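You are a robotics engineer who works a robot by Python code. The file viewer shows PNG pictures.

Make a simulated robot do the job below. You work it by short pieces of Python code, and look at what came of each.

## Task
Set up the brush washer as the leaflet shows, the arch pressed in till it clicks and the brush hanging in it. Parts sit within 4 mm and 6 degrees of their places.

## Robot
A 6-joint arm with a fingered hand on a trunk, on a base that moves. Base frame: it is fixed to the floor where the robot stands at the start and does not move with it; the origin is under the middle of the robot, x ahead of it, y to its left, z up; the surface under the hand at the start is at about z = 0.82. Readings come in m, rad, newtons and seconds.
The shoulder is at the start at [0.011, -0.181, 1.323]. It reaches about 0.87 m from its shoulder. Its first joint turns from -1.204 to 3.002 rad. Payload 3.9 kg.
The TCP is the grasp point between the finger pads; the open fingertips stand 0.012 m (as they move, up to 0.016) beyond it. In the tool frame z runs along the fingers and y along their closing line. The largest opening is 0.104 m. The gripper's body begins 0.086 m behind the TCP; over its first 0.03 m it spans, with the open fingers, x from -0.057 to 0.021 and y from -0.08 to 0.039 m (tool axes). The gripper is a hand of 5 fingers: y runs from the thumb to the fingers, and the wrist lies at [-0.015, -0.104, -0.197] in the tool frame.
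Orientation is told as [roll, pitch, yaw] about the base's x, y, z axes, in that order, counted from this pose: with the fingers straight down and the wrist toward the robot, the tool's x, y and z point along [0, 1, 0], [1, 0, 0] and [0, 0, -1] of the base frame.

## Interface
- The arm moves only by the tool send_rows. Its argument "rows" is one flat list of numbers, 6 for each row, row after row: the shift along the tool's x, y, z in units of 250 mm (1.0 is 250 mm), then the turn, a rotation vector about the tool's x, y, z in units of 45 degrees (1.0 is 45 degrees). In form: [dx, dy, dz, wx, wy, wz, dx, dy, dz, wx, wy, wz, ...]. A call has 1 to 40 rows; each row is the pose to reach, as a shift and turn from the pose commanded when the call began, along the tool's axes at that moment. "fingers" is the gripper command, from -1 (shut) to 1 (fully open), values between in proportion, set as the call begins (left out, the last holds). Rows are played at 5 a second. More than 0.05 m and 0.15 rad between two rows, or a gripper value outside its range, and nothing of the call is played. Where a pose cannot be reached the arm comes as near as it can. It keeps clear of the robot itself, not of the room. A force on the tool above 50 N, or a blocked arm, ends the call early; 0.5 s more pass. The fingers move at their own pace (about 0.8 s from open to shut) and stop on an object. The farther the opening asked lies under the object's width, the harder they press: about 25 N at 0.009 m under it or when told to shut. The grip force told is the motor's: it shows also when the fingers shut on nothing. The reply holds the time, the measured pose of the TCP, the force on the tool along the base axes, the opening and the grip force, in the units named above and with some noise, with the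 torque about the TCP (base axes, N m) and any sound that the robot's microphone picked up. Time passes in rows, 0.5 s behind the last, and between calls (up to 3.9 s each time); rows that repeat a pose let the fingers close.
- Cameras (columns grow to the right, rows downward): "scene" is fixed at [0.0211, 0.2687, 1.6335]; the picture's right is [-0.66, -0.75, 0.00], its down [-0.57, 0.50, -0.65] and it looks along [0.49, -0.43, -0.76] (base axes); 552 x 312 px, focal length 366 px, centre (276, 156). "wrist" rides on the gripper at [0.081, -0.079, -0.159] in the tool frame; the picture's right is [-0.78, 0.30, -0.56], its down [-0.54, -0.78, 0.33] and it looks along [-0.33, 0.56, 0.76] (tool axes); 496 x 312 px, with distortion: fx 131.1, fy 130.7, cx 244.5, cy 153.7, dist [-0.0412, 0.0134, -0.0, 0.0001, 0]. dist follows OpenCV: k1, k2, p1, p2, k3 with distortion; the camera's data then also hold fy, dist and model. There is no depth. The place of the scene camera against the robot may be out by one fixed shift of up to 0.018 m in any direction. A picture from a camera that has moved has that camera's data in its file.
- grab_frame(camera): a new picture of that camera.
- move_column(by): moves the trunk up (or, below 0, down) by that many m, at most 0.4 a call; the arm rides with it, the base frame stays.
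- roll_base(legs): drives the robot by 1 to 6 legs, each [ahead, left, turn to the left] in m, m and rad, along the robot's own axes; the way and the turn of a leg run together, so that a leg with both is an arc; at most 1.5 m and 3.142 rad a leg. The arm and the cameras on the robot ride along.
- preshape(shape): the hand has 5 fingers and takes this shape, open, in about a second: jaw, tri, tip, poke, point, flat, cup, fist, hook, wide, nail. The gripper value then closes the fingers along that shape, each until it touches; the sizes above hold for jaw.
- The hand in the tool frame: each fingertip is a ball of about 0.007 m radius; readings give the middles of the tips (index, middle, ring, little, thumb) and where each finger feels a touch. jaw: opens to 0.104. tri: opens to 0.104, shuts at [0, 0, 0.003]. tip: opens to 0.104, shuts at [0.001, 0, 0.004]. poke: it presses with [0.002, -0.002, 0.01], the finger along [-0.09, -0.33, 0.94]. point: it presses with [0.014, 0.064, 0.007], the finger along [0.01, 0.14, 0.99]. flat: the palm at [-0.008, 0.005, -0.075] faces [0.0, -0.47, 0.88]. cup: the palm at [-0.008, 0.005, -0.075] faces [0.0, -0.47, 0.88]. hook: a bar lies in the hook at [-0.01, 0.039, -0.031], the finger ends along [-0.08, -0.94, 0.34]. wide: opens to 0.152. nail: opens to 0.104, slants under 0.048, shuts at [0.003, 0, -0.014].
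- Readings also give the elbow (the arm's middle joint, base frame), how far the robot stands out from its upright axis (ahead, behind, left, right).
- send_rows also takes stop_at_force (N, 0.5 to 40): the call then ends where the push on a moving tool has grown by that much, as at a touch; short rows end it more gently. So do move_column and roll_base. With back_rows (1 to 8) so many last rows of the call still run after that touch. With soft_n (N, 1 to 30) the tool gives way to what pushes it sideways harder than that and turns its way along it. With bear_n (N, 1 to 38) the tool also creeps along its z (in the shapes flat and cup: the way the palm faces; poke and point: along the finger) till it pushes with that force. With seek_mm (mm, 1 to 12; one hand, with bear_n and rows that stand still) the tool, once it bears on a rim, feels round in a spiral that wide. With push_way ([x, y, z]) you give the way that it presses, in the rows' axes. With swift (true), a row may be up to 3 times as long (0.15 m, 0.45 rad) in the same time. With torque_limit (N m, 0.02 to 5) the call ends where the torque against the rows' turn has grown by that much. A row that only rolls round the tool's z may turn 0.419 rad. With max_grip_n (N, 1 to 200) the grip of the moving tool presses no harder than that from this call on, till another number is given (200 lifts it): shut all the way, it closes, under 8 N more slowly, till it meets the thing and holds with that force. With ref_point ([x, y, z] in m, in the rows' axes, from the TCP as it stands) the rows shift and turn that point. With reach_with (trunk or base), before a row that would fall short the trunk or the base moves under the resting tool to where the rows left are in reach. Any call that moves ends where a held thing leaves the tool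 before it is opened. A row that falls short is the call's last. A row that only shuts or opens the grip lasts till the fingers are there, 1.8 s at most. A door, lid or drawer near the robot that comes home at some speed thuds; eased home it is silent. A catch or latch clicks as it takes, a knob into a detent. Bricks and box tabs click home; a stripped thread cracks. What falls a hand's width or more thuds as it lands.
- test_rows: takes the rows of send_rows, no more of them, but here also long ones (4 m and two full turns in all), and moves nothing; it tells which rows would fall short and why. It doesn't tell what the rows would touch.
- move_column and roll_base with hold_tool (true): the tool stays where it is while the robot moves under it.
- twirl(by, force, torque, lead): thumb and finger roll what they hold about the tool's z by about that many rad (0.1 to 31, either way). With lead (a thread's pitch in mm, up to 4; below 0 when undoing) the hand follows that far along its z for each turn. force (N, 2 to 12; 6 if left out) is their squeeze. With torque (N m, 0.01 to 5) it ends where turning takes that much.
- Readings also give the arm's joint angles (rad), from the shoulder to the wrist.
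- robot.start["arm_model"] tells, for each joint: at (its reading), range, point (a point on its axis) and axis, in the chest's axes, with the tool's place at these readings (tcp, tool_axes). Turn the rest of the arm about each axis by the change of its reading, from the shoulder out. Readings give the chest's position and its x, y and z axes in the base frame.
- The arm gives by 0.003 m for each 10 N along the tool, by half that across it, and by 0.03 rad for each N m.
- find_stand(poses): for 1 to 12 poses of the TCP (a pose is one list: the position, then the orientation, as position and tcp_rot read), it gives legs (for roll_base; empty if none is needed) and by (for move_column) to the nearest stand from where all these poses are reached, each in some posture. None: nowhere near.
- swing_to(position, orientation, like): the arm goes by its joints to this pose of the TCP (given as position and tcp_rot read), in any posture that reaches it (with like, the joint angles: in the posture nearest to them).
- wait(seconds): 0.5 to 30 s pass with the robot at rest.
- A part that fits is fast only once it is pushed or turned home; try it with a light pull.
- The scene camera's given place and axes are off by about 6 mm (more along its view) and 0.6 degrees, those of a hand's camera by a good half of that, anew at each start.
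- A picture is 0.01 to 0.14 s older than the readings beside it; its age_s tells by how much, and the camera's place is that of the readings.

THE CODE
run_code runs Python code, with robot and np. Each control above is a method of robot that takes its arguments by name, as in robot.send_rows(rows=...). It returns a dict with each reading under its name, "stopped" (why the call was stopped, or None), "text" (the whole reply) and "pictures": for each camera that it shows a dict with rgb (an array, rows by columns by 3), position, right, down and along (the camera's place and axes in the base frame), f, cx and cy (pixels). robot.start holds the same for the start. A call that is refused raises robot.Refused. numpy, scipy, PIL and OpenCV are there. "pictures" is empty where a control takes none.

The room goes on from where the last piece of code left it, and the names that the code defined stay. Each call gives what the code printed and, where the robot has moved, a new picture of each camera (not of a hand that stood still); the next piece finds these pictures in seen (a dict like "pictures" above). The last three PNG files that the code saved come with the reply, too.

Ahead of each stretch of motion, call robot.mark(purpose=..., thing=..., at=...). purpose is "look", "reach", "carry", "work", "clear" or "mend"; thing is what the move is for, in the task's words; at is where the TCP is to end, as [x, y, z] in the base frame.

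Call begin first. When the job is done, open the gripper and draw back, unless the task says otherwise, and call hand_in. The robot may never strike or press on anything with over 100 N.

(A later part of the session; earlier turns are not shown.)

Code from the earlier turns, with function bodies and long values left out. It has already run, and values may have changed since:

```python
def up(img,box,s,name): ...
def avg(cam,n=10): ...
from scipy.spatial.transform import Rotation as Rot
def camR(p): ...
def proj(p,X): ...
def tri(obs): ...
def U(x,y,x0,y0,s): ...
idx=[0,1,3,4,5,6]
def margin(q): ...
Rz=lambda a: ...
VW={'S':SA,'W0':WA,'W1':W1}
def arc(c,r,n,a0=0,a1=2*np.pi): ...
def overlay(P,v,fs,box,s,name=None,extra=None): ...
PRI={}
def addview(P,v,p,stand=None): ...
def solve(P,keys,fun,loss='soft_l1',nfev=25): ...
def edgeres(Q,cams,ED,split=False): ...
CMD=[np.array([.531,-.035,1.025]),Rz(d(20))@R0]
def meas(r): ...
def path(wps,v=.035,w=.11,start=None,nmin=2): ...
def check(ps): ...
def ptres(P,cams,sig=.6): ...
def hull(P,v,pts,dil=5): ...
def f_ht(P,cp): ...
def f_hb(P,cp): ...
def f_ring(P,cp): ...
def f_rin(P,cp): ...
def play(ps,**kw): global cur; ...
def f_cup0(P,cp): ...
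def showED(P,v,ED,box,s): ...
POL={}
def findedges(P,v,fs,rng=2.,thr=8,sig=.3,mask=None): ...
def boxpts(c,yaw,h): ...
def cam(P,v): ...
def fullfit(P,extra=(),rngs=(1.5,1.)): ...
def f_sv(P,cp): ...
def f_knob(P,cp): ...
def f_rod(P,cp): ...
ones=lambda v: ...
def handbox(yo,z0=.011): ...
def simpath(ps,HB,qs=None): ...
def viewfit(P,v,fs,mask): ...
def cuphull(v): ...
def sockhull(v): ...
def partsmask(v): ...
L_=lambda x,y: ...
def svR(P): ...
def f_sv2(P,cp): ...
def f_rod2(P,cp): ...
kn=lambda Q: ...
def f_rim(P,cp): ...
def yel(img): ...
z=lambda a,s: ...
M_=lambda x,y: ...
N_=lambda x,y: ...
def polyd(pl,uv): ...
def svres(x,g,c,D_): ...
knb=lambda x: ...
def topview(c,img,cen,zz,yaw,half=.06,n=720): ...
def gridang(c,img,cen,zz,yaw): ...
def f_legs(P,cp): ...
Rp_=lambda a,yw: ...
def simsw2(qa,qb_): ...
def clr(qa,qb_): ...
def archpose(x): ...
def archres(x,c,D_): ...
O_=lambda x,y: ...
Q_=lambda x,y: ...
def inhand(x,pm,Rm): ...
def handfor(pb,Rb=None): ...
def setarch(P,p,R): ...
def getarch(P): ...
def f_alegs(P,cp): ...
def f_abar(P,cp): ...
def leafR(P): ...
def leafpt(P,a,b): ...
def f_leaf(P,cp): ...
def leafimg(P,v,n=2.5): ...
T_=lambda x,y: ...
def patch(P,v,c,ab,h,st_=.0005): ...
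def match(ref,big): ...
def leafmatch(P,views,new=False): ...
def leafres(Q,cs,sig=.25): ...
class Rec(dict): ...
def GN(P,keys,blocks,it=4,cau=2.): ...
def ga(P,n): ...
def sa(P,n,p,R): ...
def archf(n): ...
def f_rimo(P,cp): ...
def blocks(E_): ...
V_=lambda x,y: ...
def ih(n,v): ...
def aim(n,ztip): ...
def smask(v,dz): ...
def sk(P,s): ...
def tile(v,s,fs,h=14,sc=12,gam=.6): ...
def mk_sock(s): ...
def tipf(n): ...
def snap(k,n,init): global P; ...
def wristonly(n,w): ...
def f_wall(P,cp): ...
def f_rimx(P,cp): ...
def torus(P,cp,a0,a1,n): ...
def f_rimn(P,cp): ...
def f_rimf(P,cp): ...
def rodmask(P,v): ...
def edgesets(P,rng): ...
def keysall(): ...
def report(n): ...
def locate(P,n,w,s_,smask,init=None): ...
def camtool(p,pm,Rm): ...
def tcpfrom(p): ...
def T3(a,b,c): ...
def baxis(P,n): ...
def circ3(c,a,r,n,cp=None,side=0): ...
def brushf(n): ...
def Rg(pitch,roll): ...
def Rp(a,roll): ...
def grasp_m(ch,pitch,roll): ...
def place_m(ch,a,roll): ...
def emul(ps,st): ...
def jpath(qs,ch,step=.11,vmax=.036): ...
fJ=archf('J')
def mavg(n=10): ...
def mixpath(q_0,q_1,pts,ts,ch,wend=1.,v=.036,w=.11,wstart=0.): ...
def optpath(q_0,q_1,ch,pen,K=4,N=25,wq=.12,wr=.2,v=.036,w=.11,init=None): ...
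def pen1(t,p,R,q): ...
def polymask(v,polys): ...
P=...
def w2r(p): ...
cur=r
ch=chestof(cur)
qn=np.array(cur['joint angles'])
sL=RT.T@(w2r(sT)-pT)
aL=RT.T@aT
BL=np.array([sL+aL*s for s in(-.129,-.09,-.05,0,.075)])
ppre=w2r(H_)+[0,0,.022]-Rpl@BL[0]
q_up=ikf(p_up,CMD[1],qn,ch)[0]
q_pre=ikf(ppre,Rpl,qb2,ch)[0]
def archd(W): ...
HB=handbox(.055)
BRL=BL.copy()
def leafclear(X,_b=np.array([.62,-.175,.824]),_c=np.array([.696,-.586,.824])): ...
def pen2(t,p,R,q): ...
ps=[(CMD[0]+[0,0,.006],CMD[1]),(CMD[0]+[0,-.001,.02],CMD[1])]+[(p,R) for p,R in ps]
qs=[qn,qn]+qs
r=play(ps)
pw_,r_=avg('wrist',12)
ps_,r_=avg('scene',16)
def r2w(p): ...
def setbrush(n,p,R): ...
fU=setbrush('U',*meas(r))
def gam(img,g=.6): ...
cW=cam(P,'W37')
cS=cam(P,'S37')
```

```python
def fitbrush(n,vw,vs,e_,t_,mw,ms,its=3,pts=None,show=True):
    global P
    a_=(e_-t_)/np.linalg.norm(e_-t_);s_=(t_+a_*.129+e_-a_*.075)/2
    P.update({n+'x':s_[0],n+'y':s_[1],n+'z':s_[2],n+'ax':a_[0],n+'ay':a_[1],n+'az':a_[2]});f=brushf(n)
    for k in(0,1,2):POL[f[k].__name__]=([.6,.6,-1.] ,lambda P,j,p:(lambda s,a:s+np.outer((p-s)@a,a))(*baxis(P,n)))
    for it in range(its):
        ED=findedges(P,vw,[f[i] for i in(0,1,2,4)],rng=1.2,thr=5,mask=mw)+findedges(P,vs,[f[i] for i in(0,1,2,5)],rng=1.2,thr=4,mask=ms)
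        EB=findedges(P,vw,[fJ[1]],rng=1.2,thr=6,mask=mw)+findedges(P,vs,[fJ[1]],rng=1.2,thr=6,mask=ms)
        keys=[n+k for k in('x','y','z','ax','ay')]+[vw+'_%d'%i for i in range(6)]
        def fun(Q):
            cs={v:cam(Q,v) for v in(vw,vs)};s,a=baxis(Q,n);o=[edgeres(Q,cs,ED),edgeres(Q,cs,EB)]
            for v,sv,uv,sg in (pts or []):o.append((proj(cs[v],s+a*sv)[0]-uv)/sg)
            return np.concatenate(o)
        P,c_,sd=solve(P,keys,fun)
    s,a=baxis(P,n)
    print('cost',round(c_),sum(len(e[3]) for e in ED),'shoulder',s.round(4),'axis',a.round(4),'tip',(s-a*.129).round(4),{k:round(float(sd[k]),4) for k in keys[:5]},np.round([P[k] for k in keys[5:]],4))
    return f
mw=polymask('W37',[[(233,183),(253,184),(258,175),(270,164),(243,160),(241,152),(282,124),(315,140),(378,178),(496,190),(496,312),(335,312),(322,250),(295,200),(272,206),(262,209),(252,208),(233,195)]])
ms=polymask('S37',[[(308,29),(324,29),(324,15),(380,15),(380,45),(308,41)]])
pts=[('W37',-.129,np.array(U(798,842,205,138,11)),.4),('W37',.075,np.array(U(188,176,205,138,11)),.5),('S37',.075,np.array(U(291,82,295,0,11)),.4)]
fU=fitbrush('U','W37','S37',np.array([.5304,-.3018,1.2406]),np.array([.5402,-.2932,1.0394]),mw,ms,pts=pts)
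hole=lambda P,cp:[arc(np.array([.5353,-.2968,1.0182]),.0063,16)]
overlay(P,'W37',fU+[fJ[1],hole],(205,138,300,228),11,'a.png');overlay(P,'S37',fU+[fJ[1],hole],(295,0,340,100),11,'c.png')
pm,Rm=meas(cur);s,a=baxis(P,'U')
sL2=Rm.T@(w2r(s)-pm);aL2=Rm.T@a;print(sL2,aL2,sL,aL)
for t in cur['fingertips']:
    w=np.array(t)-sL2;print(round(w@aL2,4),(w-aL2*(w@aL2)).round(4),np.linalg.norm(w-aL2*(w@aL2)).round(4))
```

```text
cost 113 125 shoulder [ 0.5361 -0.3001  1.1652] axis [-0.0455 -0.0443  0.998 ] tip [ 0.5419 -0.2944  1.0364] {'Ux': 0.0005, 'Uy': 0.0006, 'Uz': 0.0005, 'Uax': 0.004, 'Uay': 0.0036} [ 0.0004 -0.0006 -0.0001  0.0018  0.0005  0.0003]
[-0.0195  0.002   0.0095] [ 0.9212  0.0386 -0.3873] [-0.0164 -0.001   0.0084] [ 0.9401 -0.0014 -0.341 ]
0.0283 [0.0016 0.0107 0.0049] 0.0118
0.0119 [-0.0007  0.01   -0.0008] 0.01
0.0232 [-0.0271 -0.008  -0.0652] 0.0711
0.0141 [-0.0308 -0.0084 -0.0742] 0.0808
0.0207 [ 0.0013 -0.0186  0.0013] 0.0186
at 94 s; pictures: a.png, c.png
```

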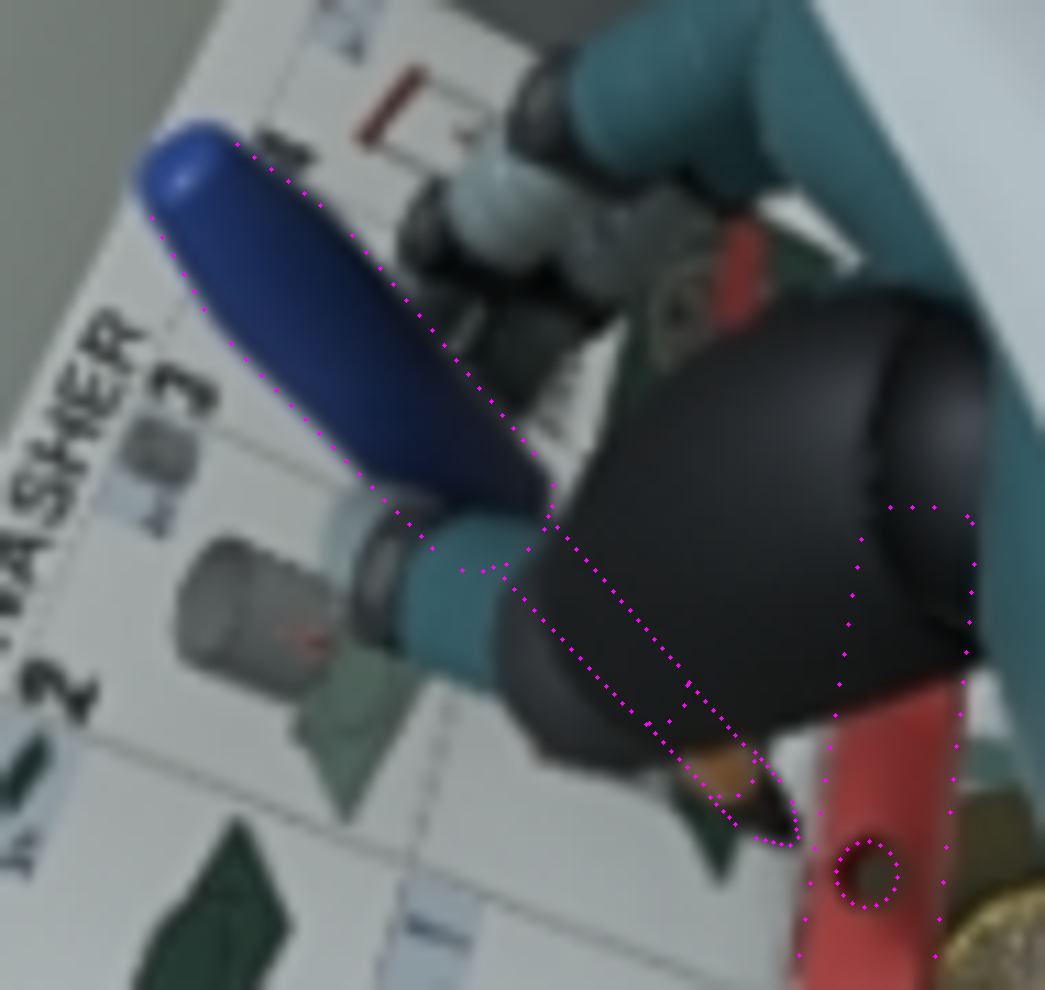

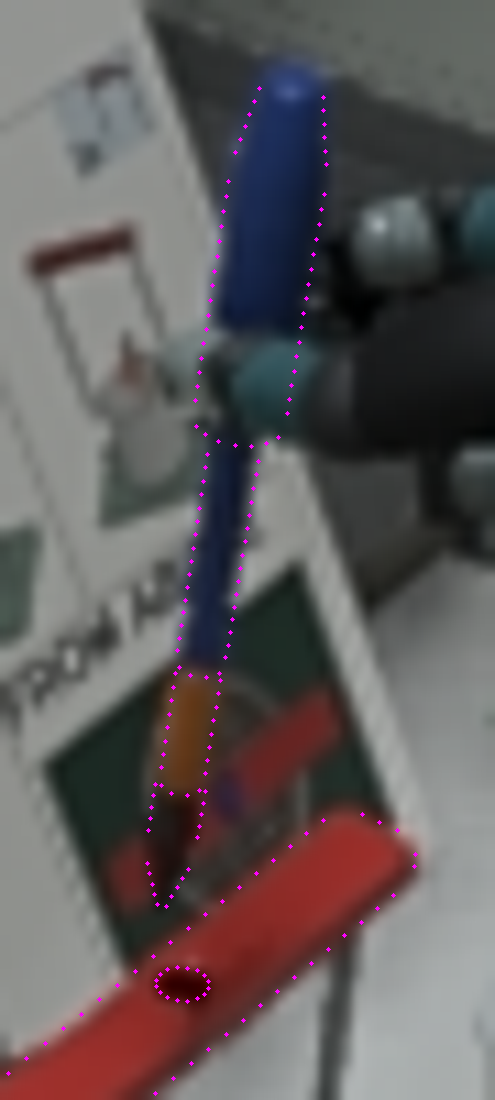

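```python
def tcpof(v,Q):  # tool pose in room frame that goes with a wrist view (incl. its per-view correction)
    c=cam(Q,v);return c['position']-camR(c)@CT[1].T@CT[0] ,camR(c)@CT[1].T
# camera in the tool frame, calibrated: from a view with no per-view correction
Q0=dict(P);Q0.update({'W37_%d'%i:0. for i in range(6)});Q0.update(o2x=0,o2y=0,o2h=0)
c0=cam(Q0,'W37');raw=VW['W37']
Rn=np.array([[-0.78,0.30,-0.56],[-0.54,-0.78,0.33],[-0.33,0.56,0.76]]).T
pm,Rm=meas(cur);print((Rm.T@(raw['position']-pm)).round(4),(Rm.T@camR(raw)).T.round(4))
CT=(Rm.T@(c0['position']-pm),Rm.T@camR(c0));print(CT[0])
def fitbrush(n,vw,vs,e_,t_,mw,ms,ft,its=3,pts=None,s_th=(.0175,.0015),ss=.45):
    global P
    a_=(e_-t_)/np.linalg.norm(e_-t_);s_=(t_+a_*.129+e_-a_*.075)/2
    P.update({n+'x':s_[0],n+'y':s_[1],n+'z':s_[2],n+'ax':a_[0],n+'ay':a_[1],n+'az':a_[2]});f=brushf(n)
    for k in(0,1,2):POL[f[k].__name__]=([.6,.6,-1.] ,lambda P,j,p:(lambda s,a:s+np.outer((p-s)@a,a))(*baxis(P,n)))
    ft=np.array(ft)
    for k in('sdu','sdv'):P[k]=0.;PRI[k]=(0,.3)
    for it in range(its):
        ED=findedges(P,vw,[f[i] for i in(0,1,2,4)],rng=1.2,thr=5,mask=mw,sig=.4)
        ES=findedges(P,vs,[f[i] for i in(0,1,2,5)],rng=1.2,thr=4,mask=ms,sig=ss)
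        EB=findedges(P,vw,[fJ[1]],rng=1.2,thr=6,mask=mw)
        keys=[n+k for k in('x','y','z','ax','ay')]+[vw+'_%d'%i for i in range(6)]+['sdu','sdv']
        def fun(Q):
            cs={v:cam(Q,v) for v in(vw,vs)};cs[vs]=dict(cs[vs]);cs[vs]['cx']=cs[vs]['cx']+Q['sdu'];cs[vs]['cy']=cs[vs]['cy']+Q['sdv']
            s,a=baxis(Q,n);o=[edgeres(Q,cs,ED+ES),edgeres(Q,cs,EB)]
            for v,sv,uv,sg in (pts or []):o.append((proj(cs[v],s+a*sv)[0]-uv)/sg)
            if ft.size:
                tp,tR=tcpof(vw,Q);sl=tR.T@(s-tp);al=tR.T@a
                mid=(ft[0]+ft[1])/4+ft[4]/2;w=mid-sl;pr=w-al*(w@al)
                o.append(np.array([pr[1]/.0006]*3+[(w@al-s_th[0])/s_th[1]]*2+[pr[2]/.002]))
            return np.concatenate(o)
        P,c_,sd=solve(P,keys,fun)
    s,a=baxis(P,n)
    print('cost',round(c_),sum(len(e[3]) for e in ED+ES),'shoulder',s.round(4),'axis',a.round(4),'tip',(s-a*.129).round(4),{k:round(float(sd[k]),4) for k in keys[:5]},np.round([P[k] for k in keys[5:]],4))
    tp,tR=tcpof(vw,P);sl=tR.T@(s-tp);al=tR.T@a;print('tcp',tp.round(4),'in hand',sl.round(4),al.round(4))
    for t in ft[[0,1,4]] if ft.size else []:
        w=t-sl;print(round(w@al,4),(w-al*(w@al)).round(4))
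    return f,sl,al
fU,sL2,aL2=fitbrush('U','W37','S37',np.array([.5304,-.3018,1.2406]),np.array([.5402,-.2932,1.0394]),mw,ms,cur['fingertips'],pts=pts)
overlay(P,'W37',fU+[fJ[1],hole],(205,138,300,228),11,'a.png');overlay(P,'S37',fU+[fJ[1],hole],(295,0,340,100),11,'c.png');
```

```text
[ 0.0798 -0.0762 -0.1586] [[-0.7741  0.2958 -0.5597]
 [-0.5358 -0.777   0.3304]
 [-0.3371  0.5556  0.76  ]]
[ 0.0802 -0.0767 -0.1559]
cost 67 120 shoulder [ 0.5334 -0.2981  1.1663] axis [-0.0594 -0.0333  0.9977] tip [ 0.541  -0.2938  1.0376] {'Ux': 0.0008, 'Uy': 0.0005, 'Uz': 0.0008, 'Uax': 0.0046, 'Uay': 0.0036} [ 0.0001 -0.      0.0002  0.0016  0.0007 -0.002  -0.251  -0.3318]
tcp [ 0.5335 -0.2989  1.1866] in hand [-0.0191 -0.0009  0.0069] [ 0.9162  0.0281 -0.3998]
0.0268 [0.0027 0.0139 0.0072]
0.0106 [0.0002 0.013  0.0014]
0.0195 [ 0.0021 -0.0154  0.0037]
at 94 s; pictures: a.png, c.png
```

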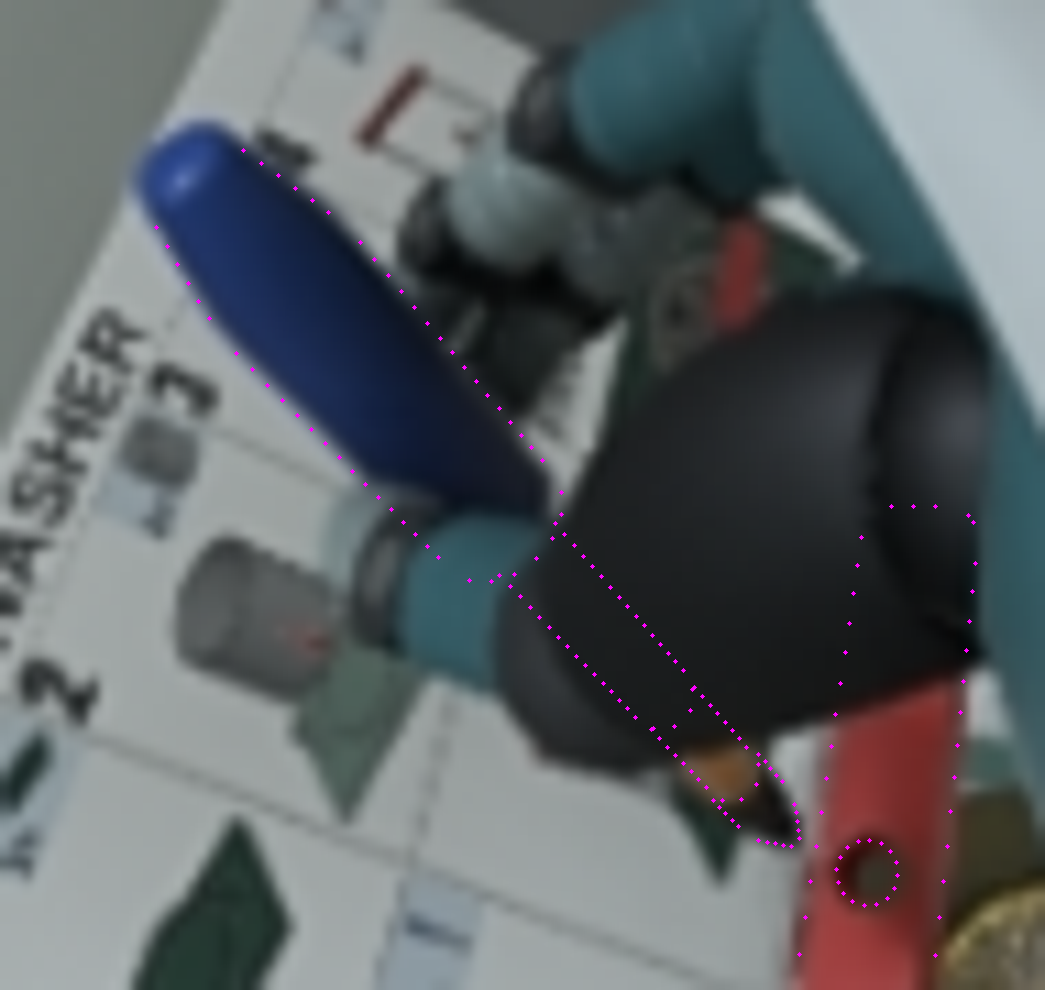

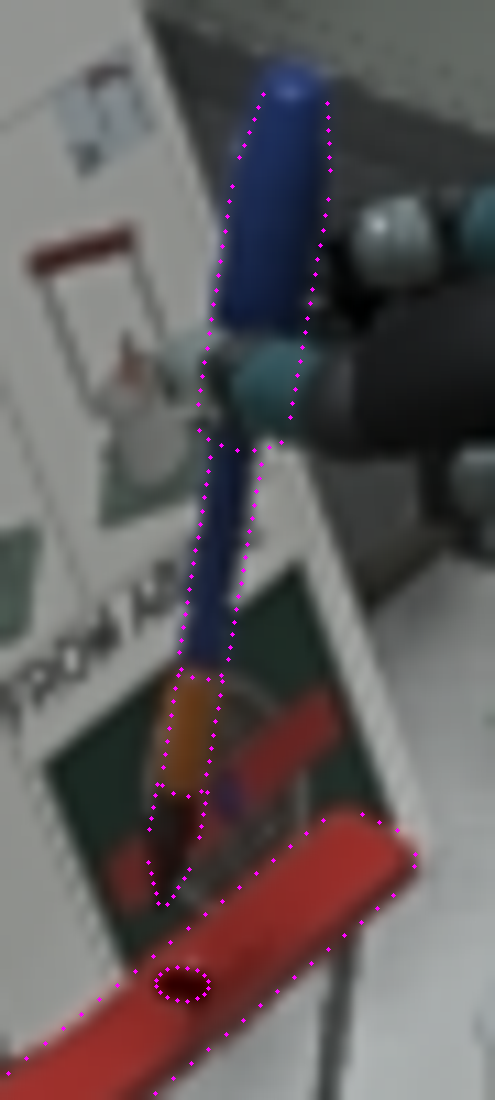

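```python
s,a=baxis(P,'U');a=(a+np.array([-.0455,-.0443,.998])*.4);a/=np.linalg.norm(a)
tip=np.array([.5410,-.2938,1.0378])
Hc=np.array([.5352,-.2968,1.0182])
def rig(tip,a,goal,frac=1.):
    dRm=Rot.from_rotvec(Rot.align_vectors([[0,0,1]],[a])[0].as_rotvec()*frac).as_matrix()
    return w2r(goal)+dRm@(CMD[0]-w2r(tip)),dRm@CMD[1]
w1=rig(tip,a,Hc+[.001,.0005,.012],.85);w2=rig(tip,a,Hc+[0,0,.002])
ps=path([w1,w2],v=.008,w=.04,nmin=4);print(len(ps),w2[0]);check(ps)
robot.mark(purpose='carry',thing='brush',at=(w2[0]-[0,0,.131]).tolist())
r=play(ps);print(r['fingertips'],r.get('touch'))
pw_,r_=avg('wrist',12);addview(P,'W38',pw_,'o2');ps_,r_=avg('scene',16);VW['S38']=ps_
up(gam(VW['W38']['rgb']),(205,138,300,228),11,'a.png');up(gam(VW['S38']['rgb']),(295,0,340,100),11,'c.png')
```

```text
5 [ 0.5357 -0.296   1.1699]
every row is in reach
fingertips at the last pose, as now bent (base frame): [[0.545, -0.309, 1.176], [0.539, -0.31, 1.16], [0.467, -0.302, 1.172], [0.458, -0.302, 1.163], [0.538, -0.281, 1.169]]
{'stopped': None, 't': 95.9, 'position': [0.537, -0.2962, 1.169], 'tcp_rot': [1.162, -0.028, -1.431], 'wrist_force': [0.1, 0.0, 0.6], 'ft_torque': [-0.01, 0.03, -0.05], 'grip_width': 0.0132, 'grasp_force': 10.6, 'joint angles': [0.293, 0.944, 0.0, 1.393, -0.094, -0.894, 2.346]}
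fingertips: [[0.0082, 0.0137, 0.0034], [-0.0088, 0.0137, 0.0041], [-0.0251, -0.0043, -0.0648], [-0.0373, -0.0059, -0.0702], [0.0009, -0.0158, 0.0028]]
touch: [[0.0076, 0.0081, 0.0018], [-0.0078, 0.0091, 0.0038], -, -, [0.0005, -0.009, 0.003]]
joints allow a turn about the tool's z of: [2.094, -0.698]
[[0.0082, 0.0137, 0.0034], [-0.0088, 0.0137, 0.0041], [-0.0251, -0.0043, -0.0648], [-0.0373, -0.0059, -0.0702], [0.0009, -0.0158, 0.0028]] [[0.0076, 0.0081, 0.0018], [-0.0078, 0.0091, 0.0038], None, None, [0.0005, -0.009, 0.003]]
at 96 s; pictures: scene, wrist, a.png, c.png
```

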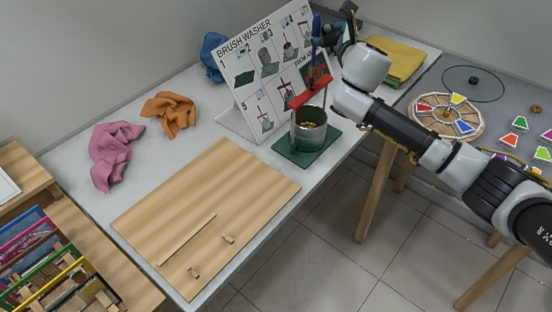

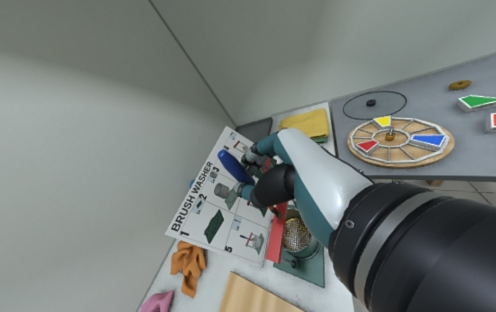

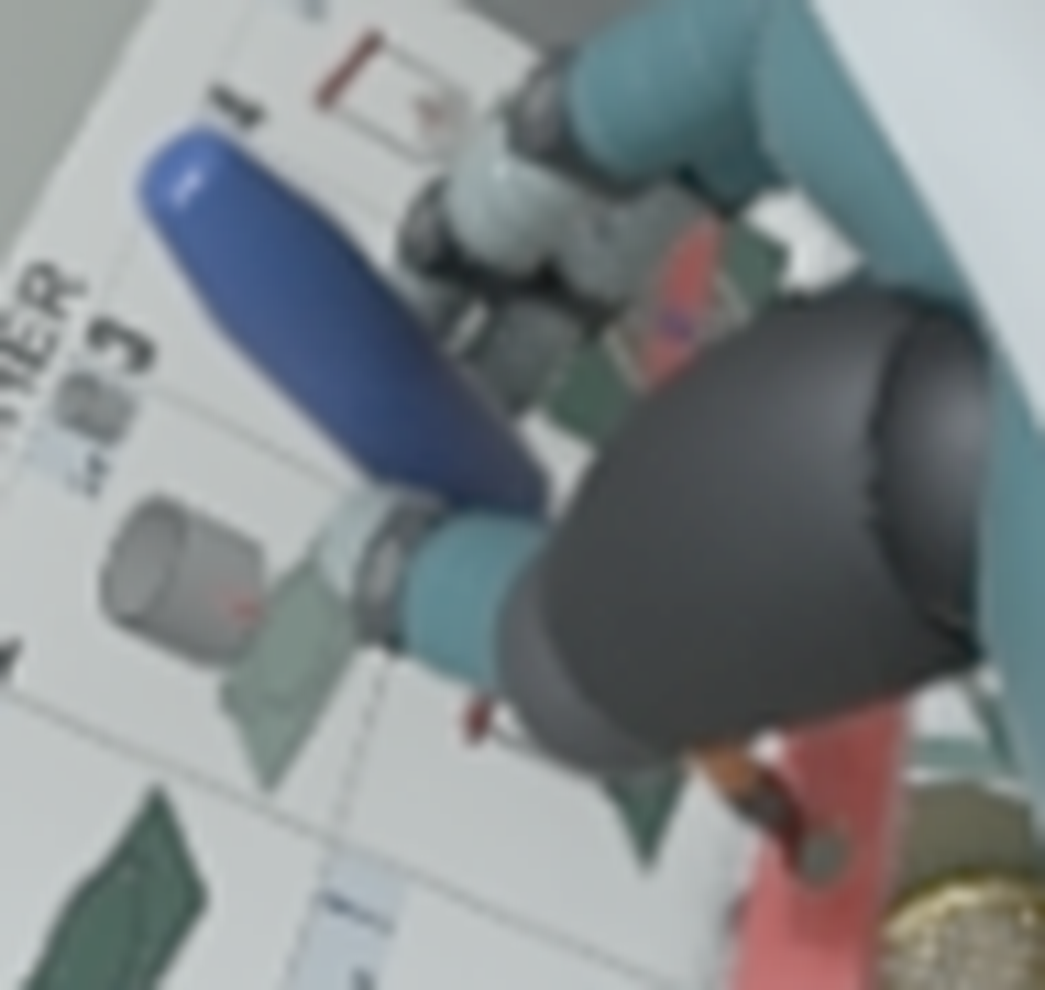

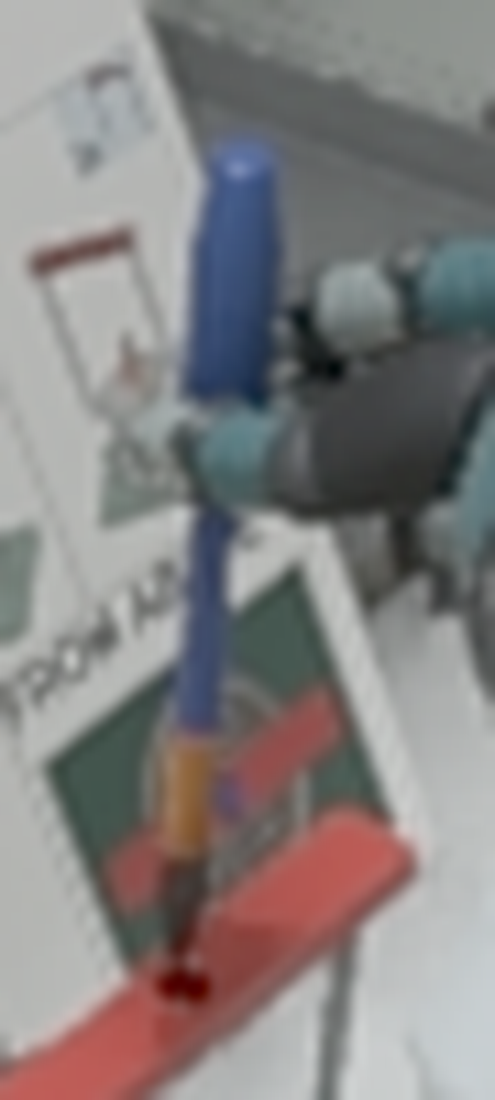

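```python
pm,Rm=meas(cur)
s_=r2w(pm+Rm@sL2);a_=Rm@aL2
ms=polymask('S38',[[(306,35),(321,35),(321,20),(380,20),(380,50),(306,47)]])
pts=[('W38',.075,np.array(U(188,176,205,138,11)),.7),('S38',.075,np.array(U(240,160,295,0,11)),.4)]
fV,sL3,aL3=fitbrush('V','W38','S38',s_+a_*.075,s_-a_*.129,mw,ms,cur['fingertips'],pts=pts+[('W38',-.129,np.array(U(799,842,205,138,11)),.6)])
overlay(P,'W38',fV+[fJ[1],hole],(255,195,300,230),22,'a.png');overlay(P,'S38',fV+[fJ[1],hole],(298,55,330,100),22,'c.png');
up(gam(VW['W38']['rgb'],.7),(255,195,300,230),22,'b.png')
```

```text
cost 54 125 shoulder [ 0.536  -0.2945  1.1501] axis [-0.0018  0.002   1.    ] tip [ 0.5363 -0.2947  1.0211] {'Vx': 0.0006, 'Vy': 0.0006, 'Vz': 0.0007, 'Vax': 0.0045, 'Vay': 0.0036} [ 0.0001 -0.0001 -0.      0.0007  0.0026  0.0004  0.0336 -0.1736]
tcp [ 0.5375 -0.2946  1.1702] in hand [-0.019  -0.0009  0.0066] [ 0.9174  0.0245 -0.3972]
0.0266 [0.0028 0.014  0.0074]
0.0107 [0.0004 0.0144 0.0018]
0.0194 [ 0.0021 -0.0154  0.0039]
at 96 s; pictures: a.png, c.png, b.png
```

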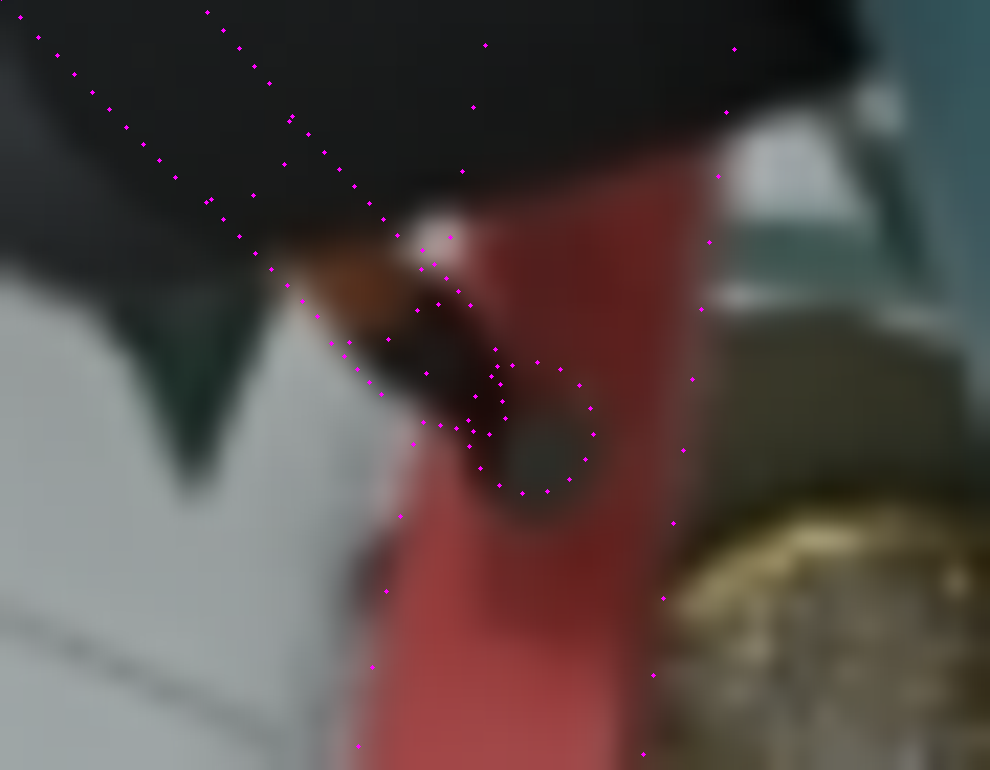

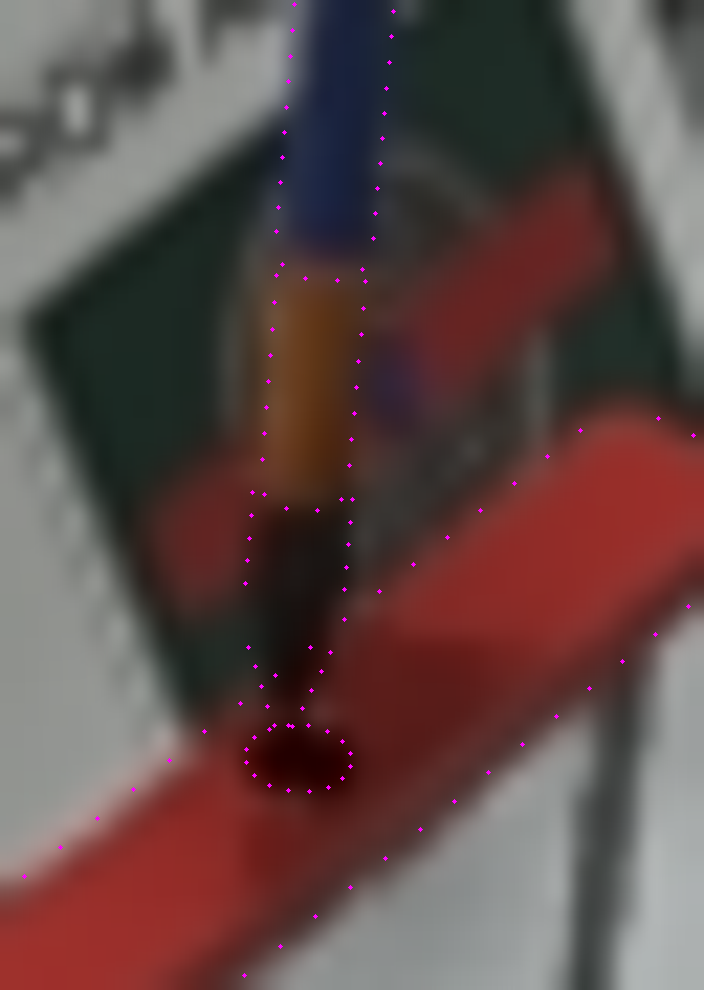

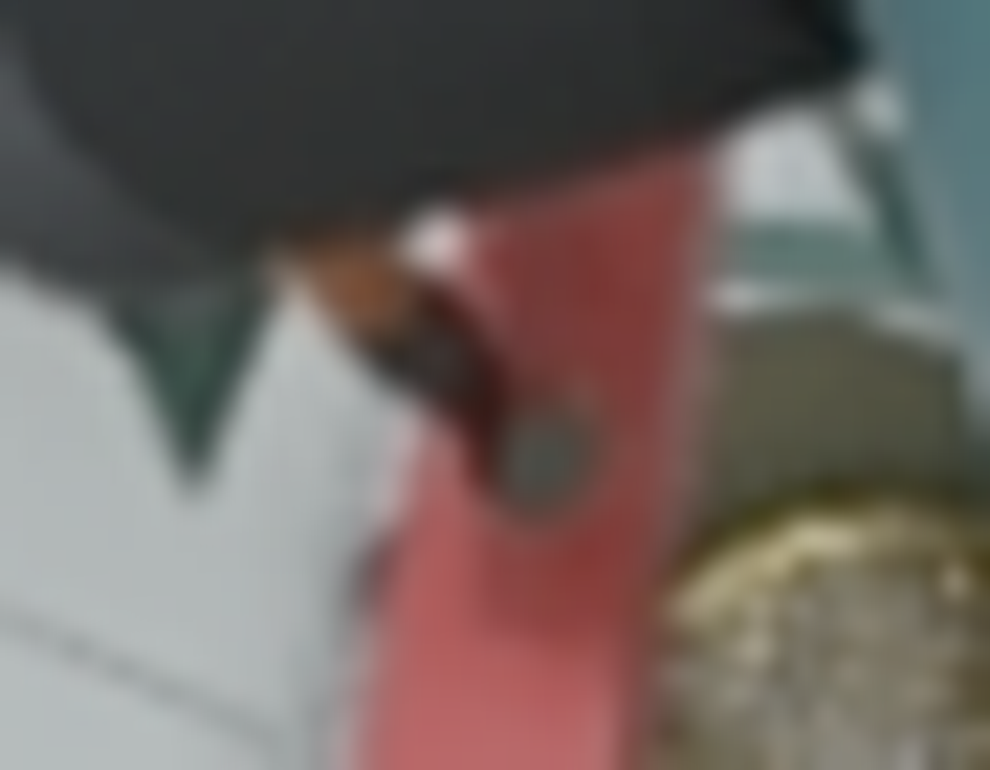

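```python
p0,R_=CMD[0].copy(),CMD[1].copy()
c1=np.array([-.0012,0,0])
ps=[(p0+c1*.7+[0,0,-.002],R_)]+[(p0+c1+[0,0,-zz],R_) for zz in (.006,.011,.016,.021,.026,.031,.036,.041,.045)]
robot.mark(purpose='carry',thing='brush',at=(p0+c1-[0,0,.132]).tolist())
r=play(ps,stop_at_force=2.5)
pw_,r_=avg('wrist',12);addview(P,'W39',pw_,'o2');ps_,r_=avg('scene',16);VW['S39']=ps_
up(gam(VW['W39']['rgb']),(205,138,300,228),11,'a.png');up(gam(VW['S39']['rgb']),(290,10,345,125),9,'c.png')
```

```text
{'stopped': None, 't': 98.5, 'position': [0.5351, -0.2965, 1.1242], 'tcp_rot': [1.163, -0.027, -1.431], 'wrist_force': [0.4, -0.6, 0.1], 'ft_torque': [0.01, -0.01, -0.01], 'grip_width': 0.0132, 'grasp_force': 9.8, 'joint angles': [0.25, 0.89, 0.0, 1.326, -0.194, -0.808, 2.424]}
fingertips: [[0.0082, 0.0137, 0.0034], [-0.0088, 0.0137, 0.0041], [-0.0251, -0.0043, -0.0648], [-0.0373, -0.0059, -0.0702], [0.0009, -0.0158, 0.0028]]
touch: [[0.0079, 0.0082, 0.0021], [-0.0081, 0.0089, 0.004], -, -, [-0.0003, -0.01, 0.0034]]
joints allow a turn about the tool's z of: [2.094, -0.524]
at 98 s; pictures: scene, wrist, a.png, c.png
```

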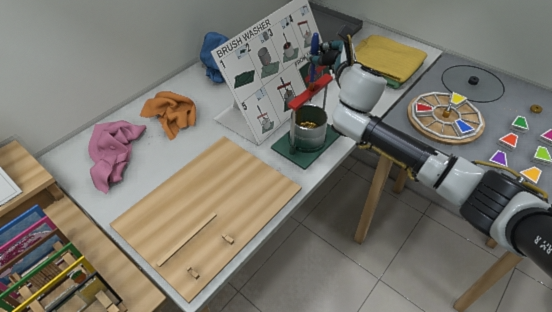

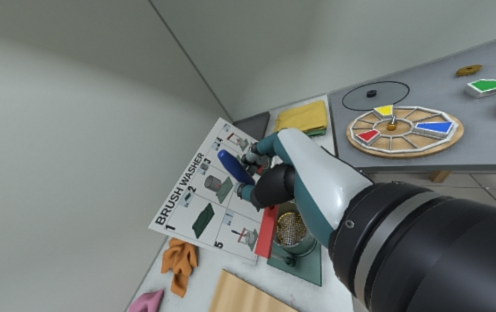

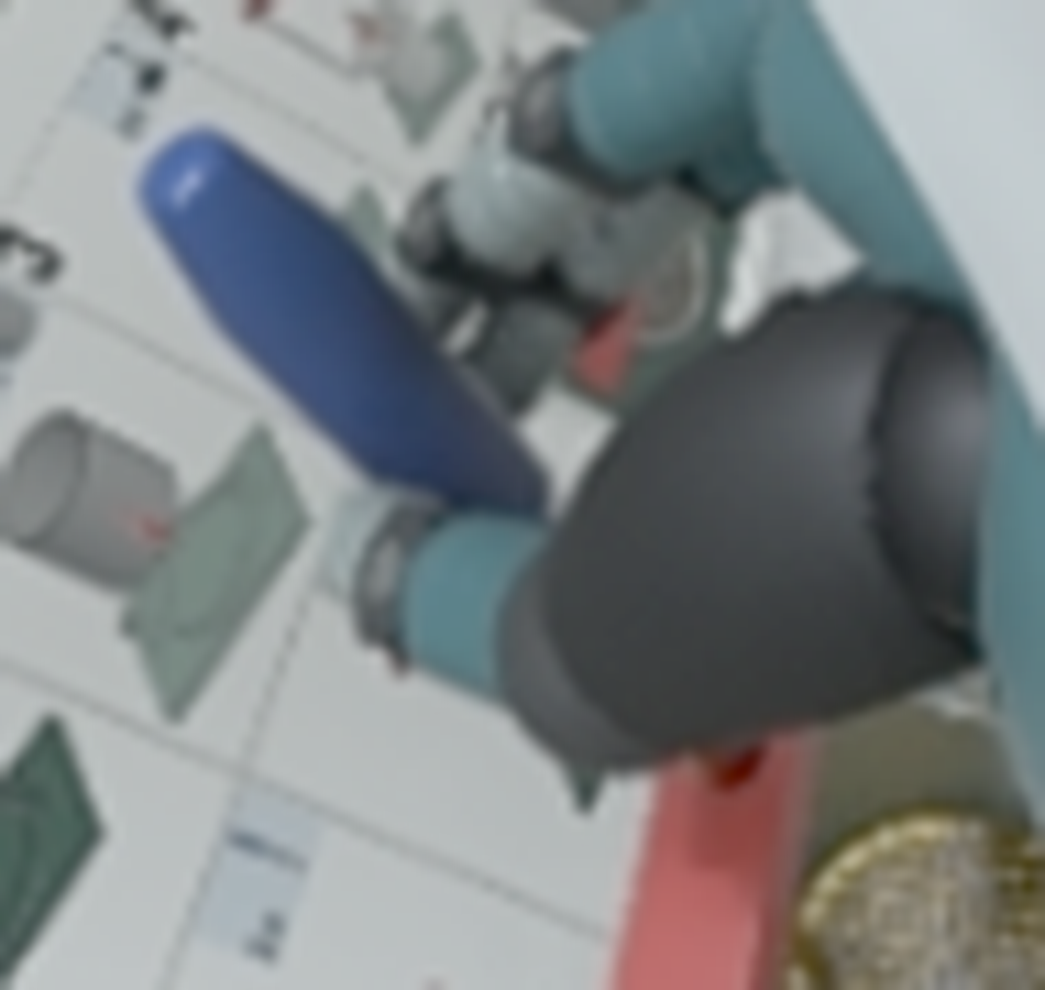

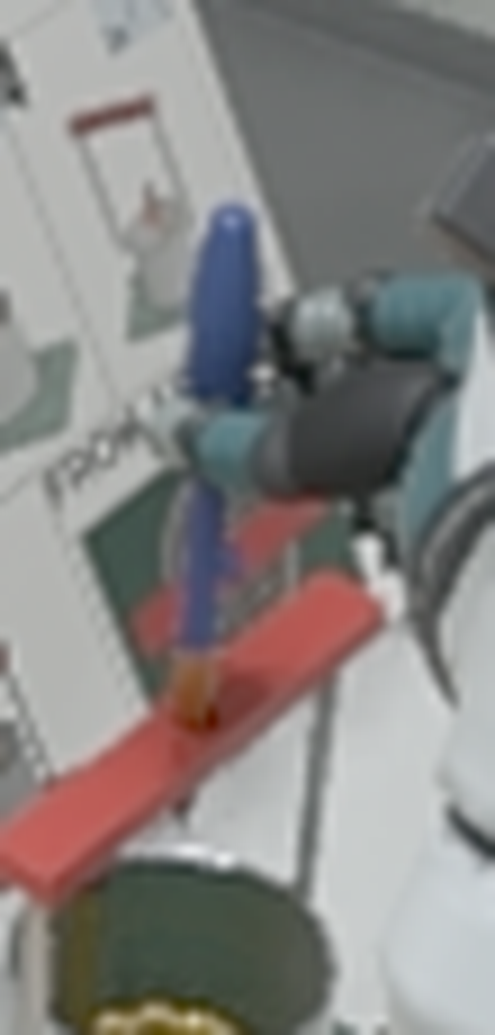

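```python
p0,R_=CMD[0].copy(),CMD[1].copy()
zs=[.004,.01,.017,.024,.031,.038,.045,.052,.059,.066,.072,.077,.080,.082,.0835,.085,.0865,.088,.0895]
ps=[(p0-[0,0,zz],R_) for zz in zs];check(ps)
robot.mark(purpose='carry',thing='brush',at=(p0-[0,0,.087]).tolist())
r=play(ps,stop_at_force=2.)
print(r['text'],CMD[0])
pw_,r_=avg('wrist',12);addview(P,'W40',pw_,'o2');ps_,r_=avg('scene',16);VW['S40']=ps_
up(gam(VW['W40']['rgb']),(205,138,300,228),11,'a.png');up(gam(VW['S40']['rgb']),(280,45,360,150),9,'c.png')
```

```text
every row is in reach
fingertips at the last pose, as now bent (base frame): [[0.544, -0.309, 1.041], [0.537, -0.311, 1.026], [0.466, -0.303, 1.038], [0.456, -0.302, 1.029], [0.536, -0.281, 1.034]]
{'stopped': "stopped in row 19: the force on the tool changed by as much as was asked; the commanded pose now lies on the row's line, as far along as the tool got", 't': 103.6, 'position': [0.5355, -0.2961, 1.0377], 'tcp_rot': [1.163, -0.027, -1.431], 'wrist_force': [0.5, 0.0, 1.7], 'ft_torque': [0.0, 0.03, 0.02], 'grip_width': 0.0132, 'grasp_force': 9.9, 'joint angles': [0.253, 0.761, 0.0, 1.091, -0.449, -0.6, 2.599]}
fingertips: [[0.0082, 0.0137, 0.0034], [-0.0077, 0.0136, 0.0042], [-0.0251, -0.0043, -0.0648], [-0.0373, -0.0059, -0.0702], [0.0009, -0.0158, 0.0028]]
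touch: [[0.0078, 0.0073, 0.0021], [-0.0081, 0.0089, 0.0042], -, -, [-0.0003, -0.01, 0.0027]]
joints allow a turn about the tool's z of: [1.92, -0.349]
stopped in row 19: the force on the tool changed by as much as was asked; the commanded pose now lies on the row's line, as far along as the tool got
t: 103.6
position: [0.5355, -0.2961, 1.0377]
tcp_rot: [1.163, -0.027, -1.431]
wrist_force: [0.5, 0.0, 1.7]
ft_torque: [0.0, 0.03, 0.02]
grip_width: 0.0132
grasp_force: 9.9
shape: tri
fingertips: [[0.0082, 0.0137, 0.0034], [-0.0077, 0.0136, 0.0042], [-0.0251, -0.0043, -0.0648], [-0.0373, -0.0059, -0.0702], [0.0009, -0.0158, 0.0028]]
touch: [[0.0078, 0.0073, 0.0021], [-0.0081, 0.0089, 0.0042], -, -, [-0.0003, -0.01, 0.0027]]
joint angles: [0.253, 0.761, 0.0, 1.091, -0.449, -0.6, 2.599]
elbow: [0.0268, -0.1802, 1.0997]
joints allow a turn about the tool's z of: [1.92, -0.349]
trunk travel left (down, up): [-0.425, 0.032]
robot x, y, heading: [-0.2082, 0.1724, 0.354]
stands out: [0.555, 0.326, 0.284, 0.742]
chest position: [-0.2305, 0.1571, 1.3225]
chest axes: [[0.9388, 0.3444, -0.0038], [-0.3444, 0.9388, 0.004], [0.0049, -0.0024, 1.0]]
stopped in row 19: the force on the tool changed by as much as was asked; the commanded pose now lies on the row's line, as far along as the tool got [ 0.5345 -0.296   1.0377]
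at 104 s; pictures: scene, wrist, a.png, c.png
```

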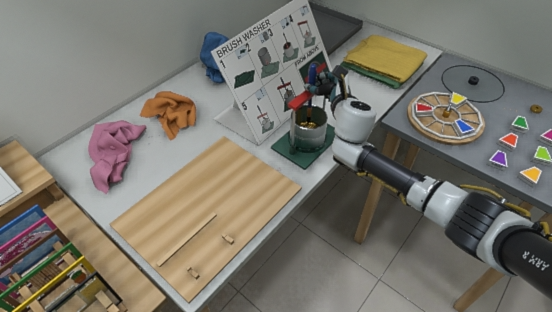

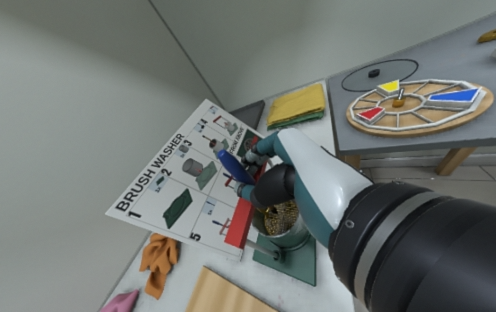

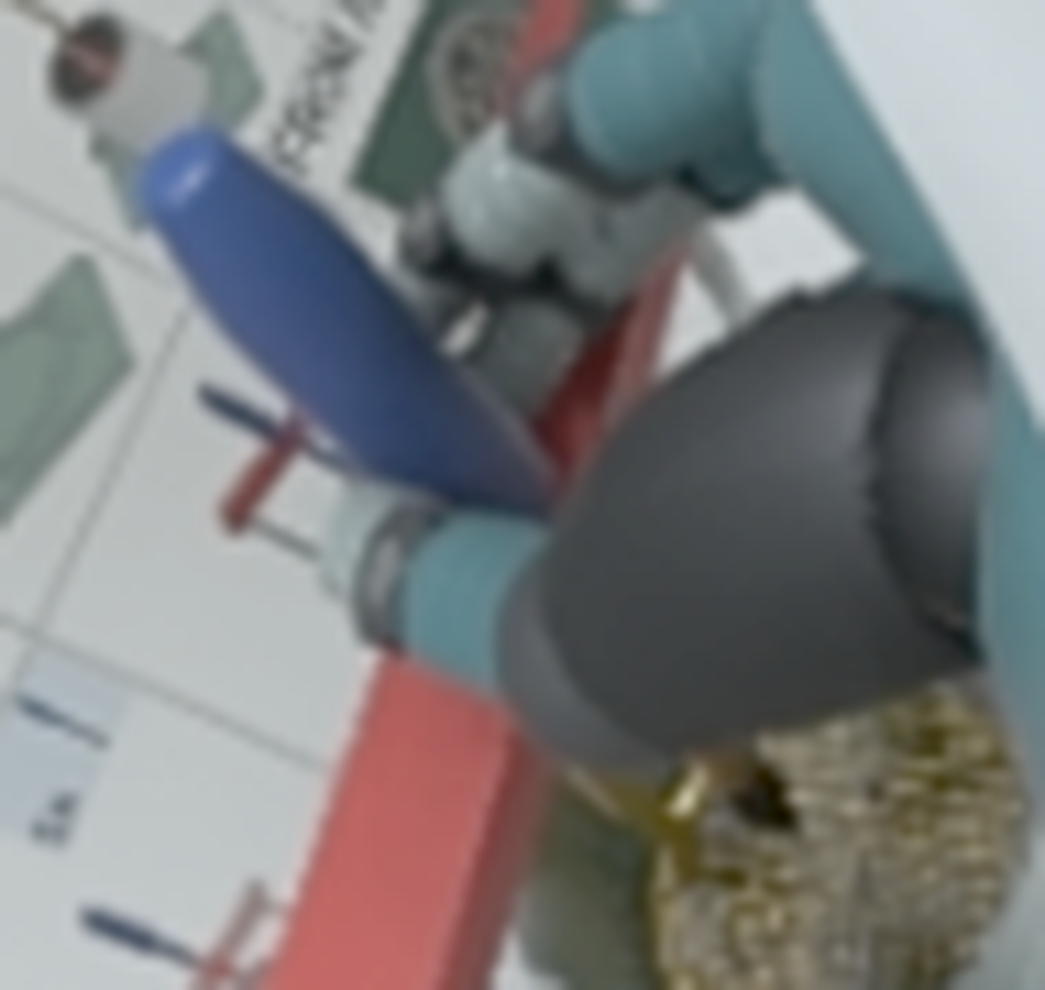

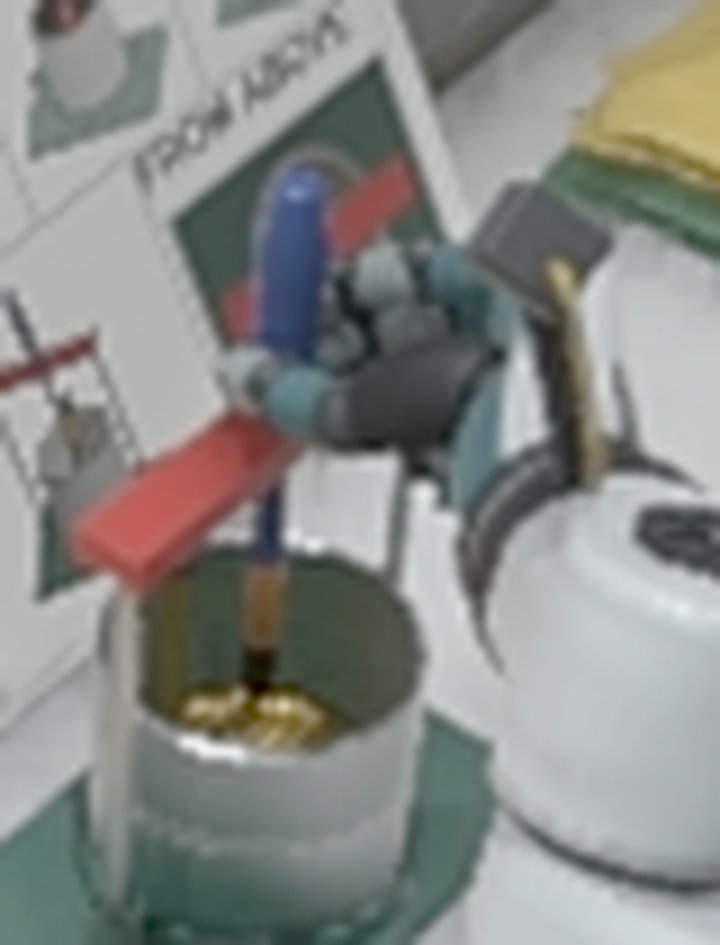

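```python
p0,R_=CMD[0].copy(),CMD[1].copy()
bk=-R_[:,2].copy();bk[2]=0;bk/=np.linalg.norm(bk)
ps=[(p0,R_)]*3+[(p0+bk*s+[0,0,.35*s+.002],R_) for s in (.006,.02,.042,.07,.1,.124,.135)]
check(ps)
robot.mark(purpose='clear',thing='brush',at=ps[-1][0].tolist())
r=play(ps,fingers=.25)
print(r['text'])
pw_,r_=avg('wrist',12);addview(P,'W41',pw_,'o2');ps_,r_=avg('scene',16);VW['S41']=ps_
up(gam(VW['W41']['rgb'],.8),(130,110,330,312),5,'a.png');up(gam(VW['S41']['rgb'],.8),(265,45,360,172),8,'c.png')
```

```text
would fall short: row 8, 9, 10 (row 8: joint 6 at its end (1 is at the shoulder); short by 0.025 m and 0.0 rad; no clear posture reaches the last pose from here; it does with the base -0.071 m ahead and 0.071 to the left; it does with the tool turned by [0.07, -0.524, 0.017] rad about the base axes; with reach_with the robot looks for a place from which the rows are in reach)
fingertips at the last pose, as now bent (base frame): [[0.41, -0.326, 1.093], [0.404, -0.328, 1.079], [0.332, -0.32, 1.09], [0.322, -0.32, 1.081], [0.402, -0.298, 1.087]]
{'stopped': None, 't': 106.9, 'position': [0.4591, -0.3044, 1.0665], 'tcp_rot': [1.164, -0.024, -1.433], 'wrist_force': [-0.3, 0.3, -0.3], 'ft_torque': [-0.01, 0.0, 0.0], 'grip_width': 0.0666, 'grasp_force': 0.0, 'joint angles': [-0.291, 1.127, 0.0, 1.522, -0.307, -0.817, 3.019]}
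fingertips: [[0.0083, 0.0396, 0.0039], [-0.009, 0.0401, 0.0047], [-0.0256, -0.0071, -0.0549], [-0.0368, -0.0074, -0.0621], [0.0005, -0.0403, 0.0026]]
out of reach, approached as far as the arm can: row 8 (row 8: joint 6 at its end (1 is at the shoulder); short by 0.026 m and 0.0 rad)
joints allow a turn about the tool's z of: [0.175, 0.0]
t: 106.9
position: [0.4591, -0.3044, 1.0665]
tcp_rot: [1.164, -0.024, -1.433]
wrist_force: [-0.3, 0.3, -0.3]
ft_torque: [-0.01, 0.0, 0.0]
grip_width: 0.0666
grasp_force: 0.0
shape: tri
fingertips: [[0.0083, 0.0396, 0.0039], [-0.009, 0.0401, 0.0047], [-0.0256, -0.0071, -0.0549], [-0.0368, -0.0074, -0.0621], [0.0005, -0.0403, 0.0026]]
joint angles: [-0.291, 1.127, 0.0, 1.522, -0.307, -0.817, 3.019]
elbow: [-0.0403, -0.2798, 1.1786]
out of reach, approached as far as the arm can: row 8 (row 8: joint 6 at its end (1 is at the shoulder); short by 0.026 m and 0.0 rad)
joints allow a turn about the tool's z of: [0.175, 0.0]
trunk travel left (down, up): [-0.425, 0.032]
robot x, y, heading: [-0.2082, 0.1725, 0.354]
stands out: [0.484, 0.326, 0.284, 0.738]
chest position: [-0.2305, 0.1566, 1.3225]
chest axes: [[0.9388, 0.3445, -0.0037], [-0.3445, 0.9388, 0.0044], [0.0049, -0.0028, 1.0]]
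at 107 s; pictures: scene, wrist, a.png, c.png
```

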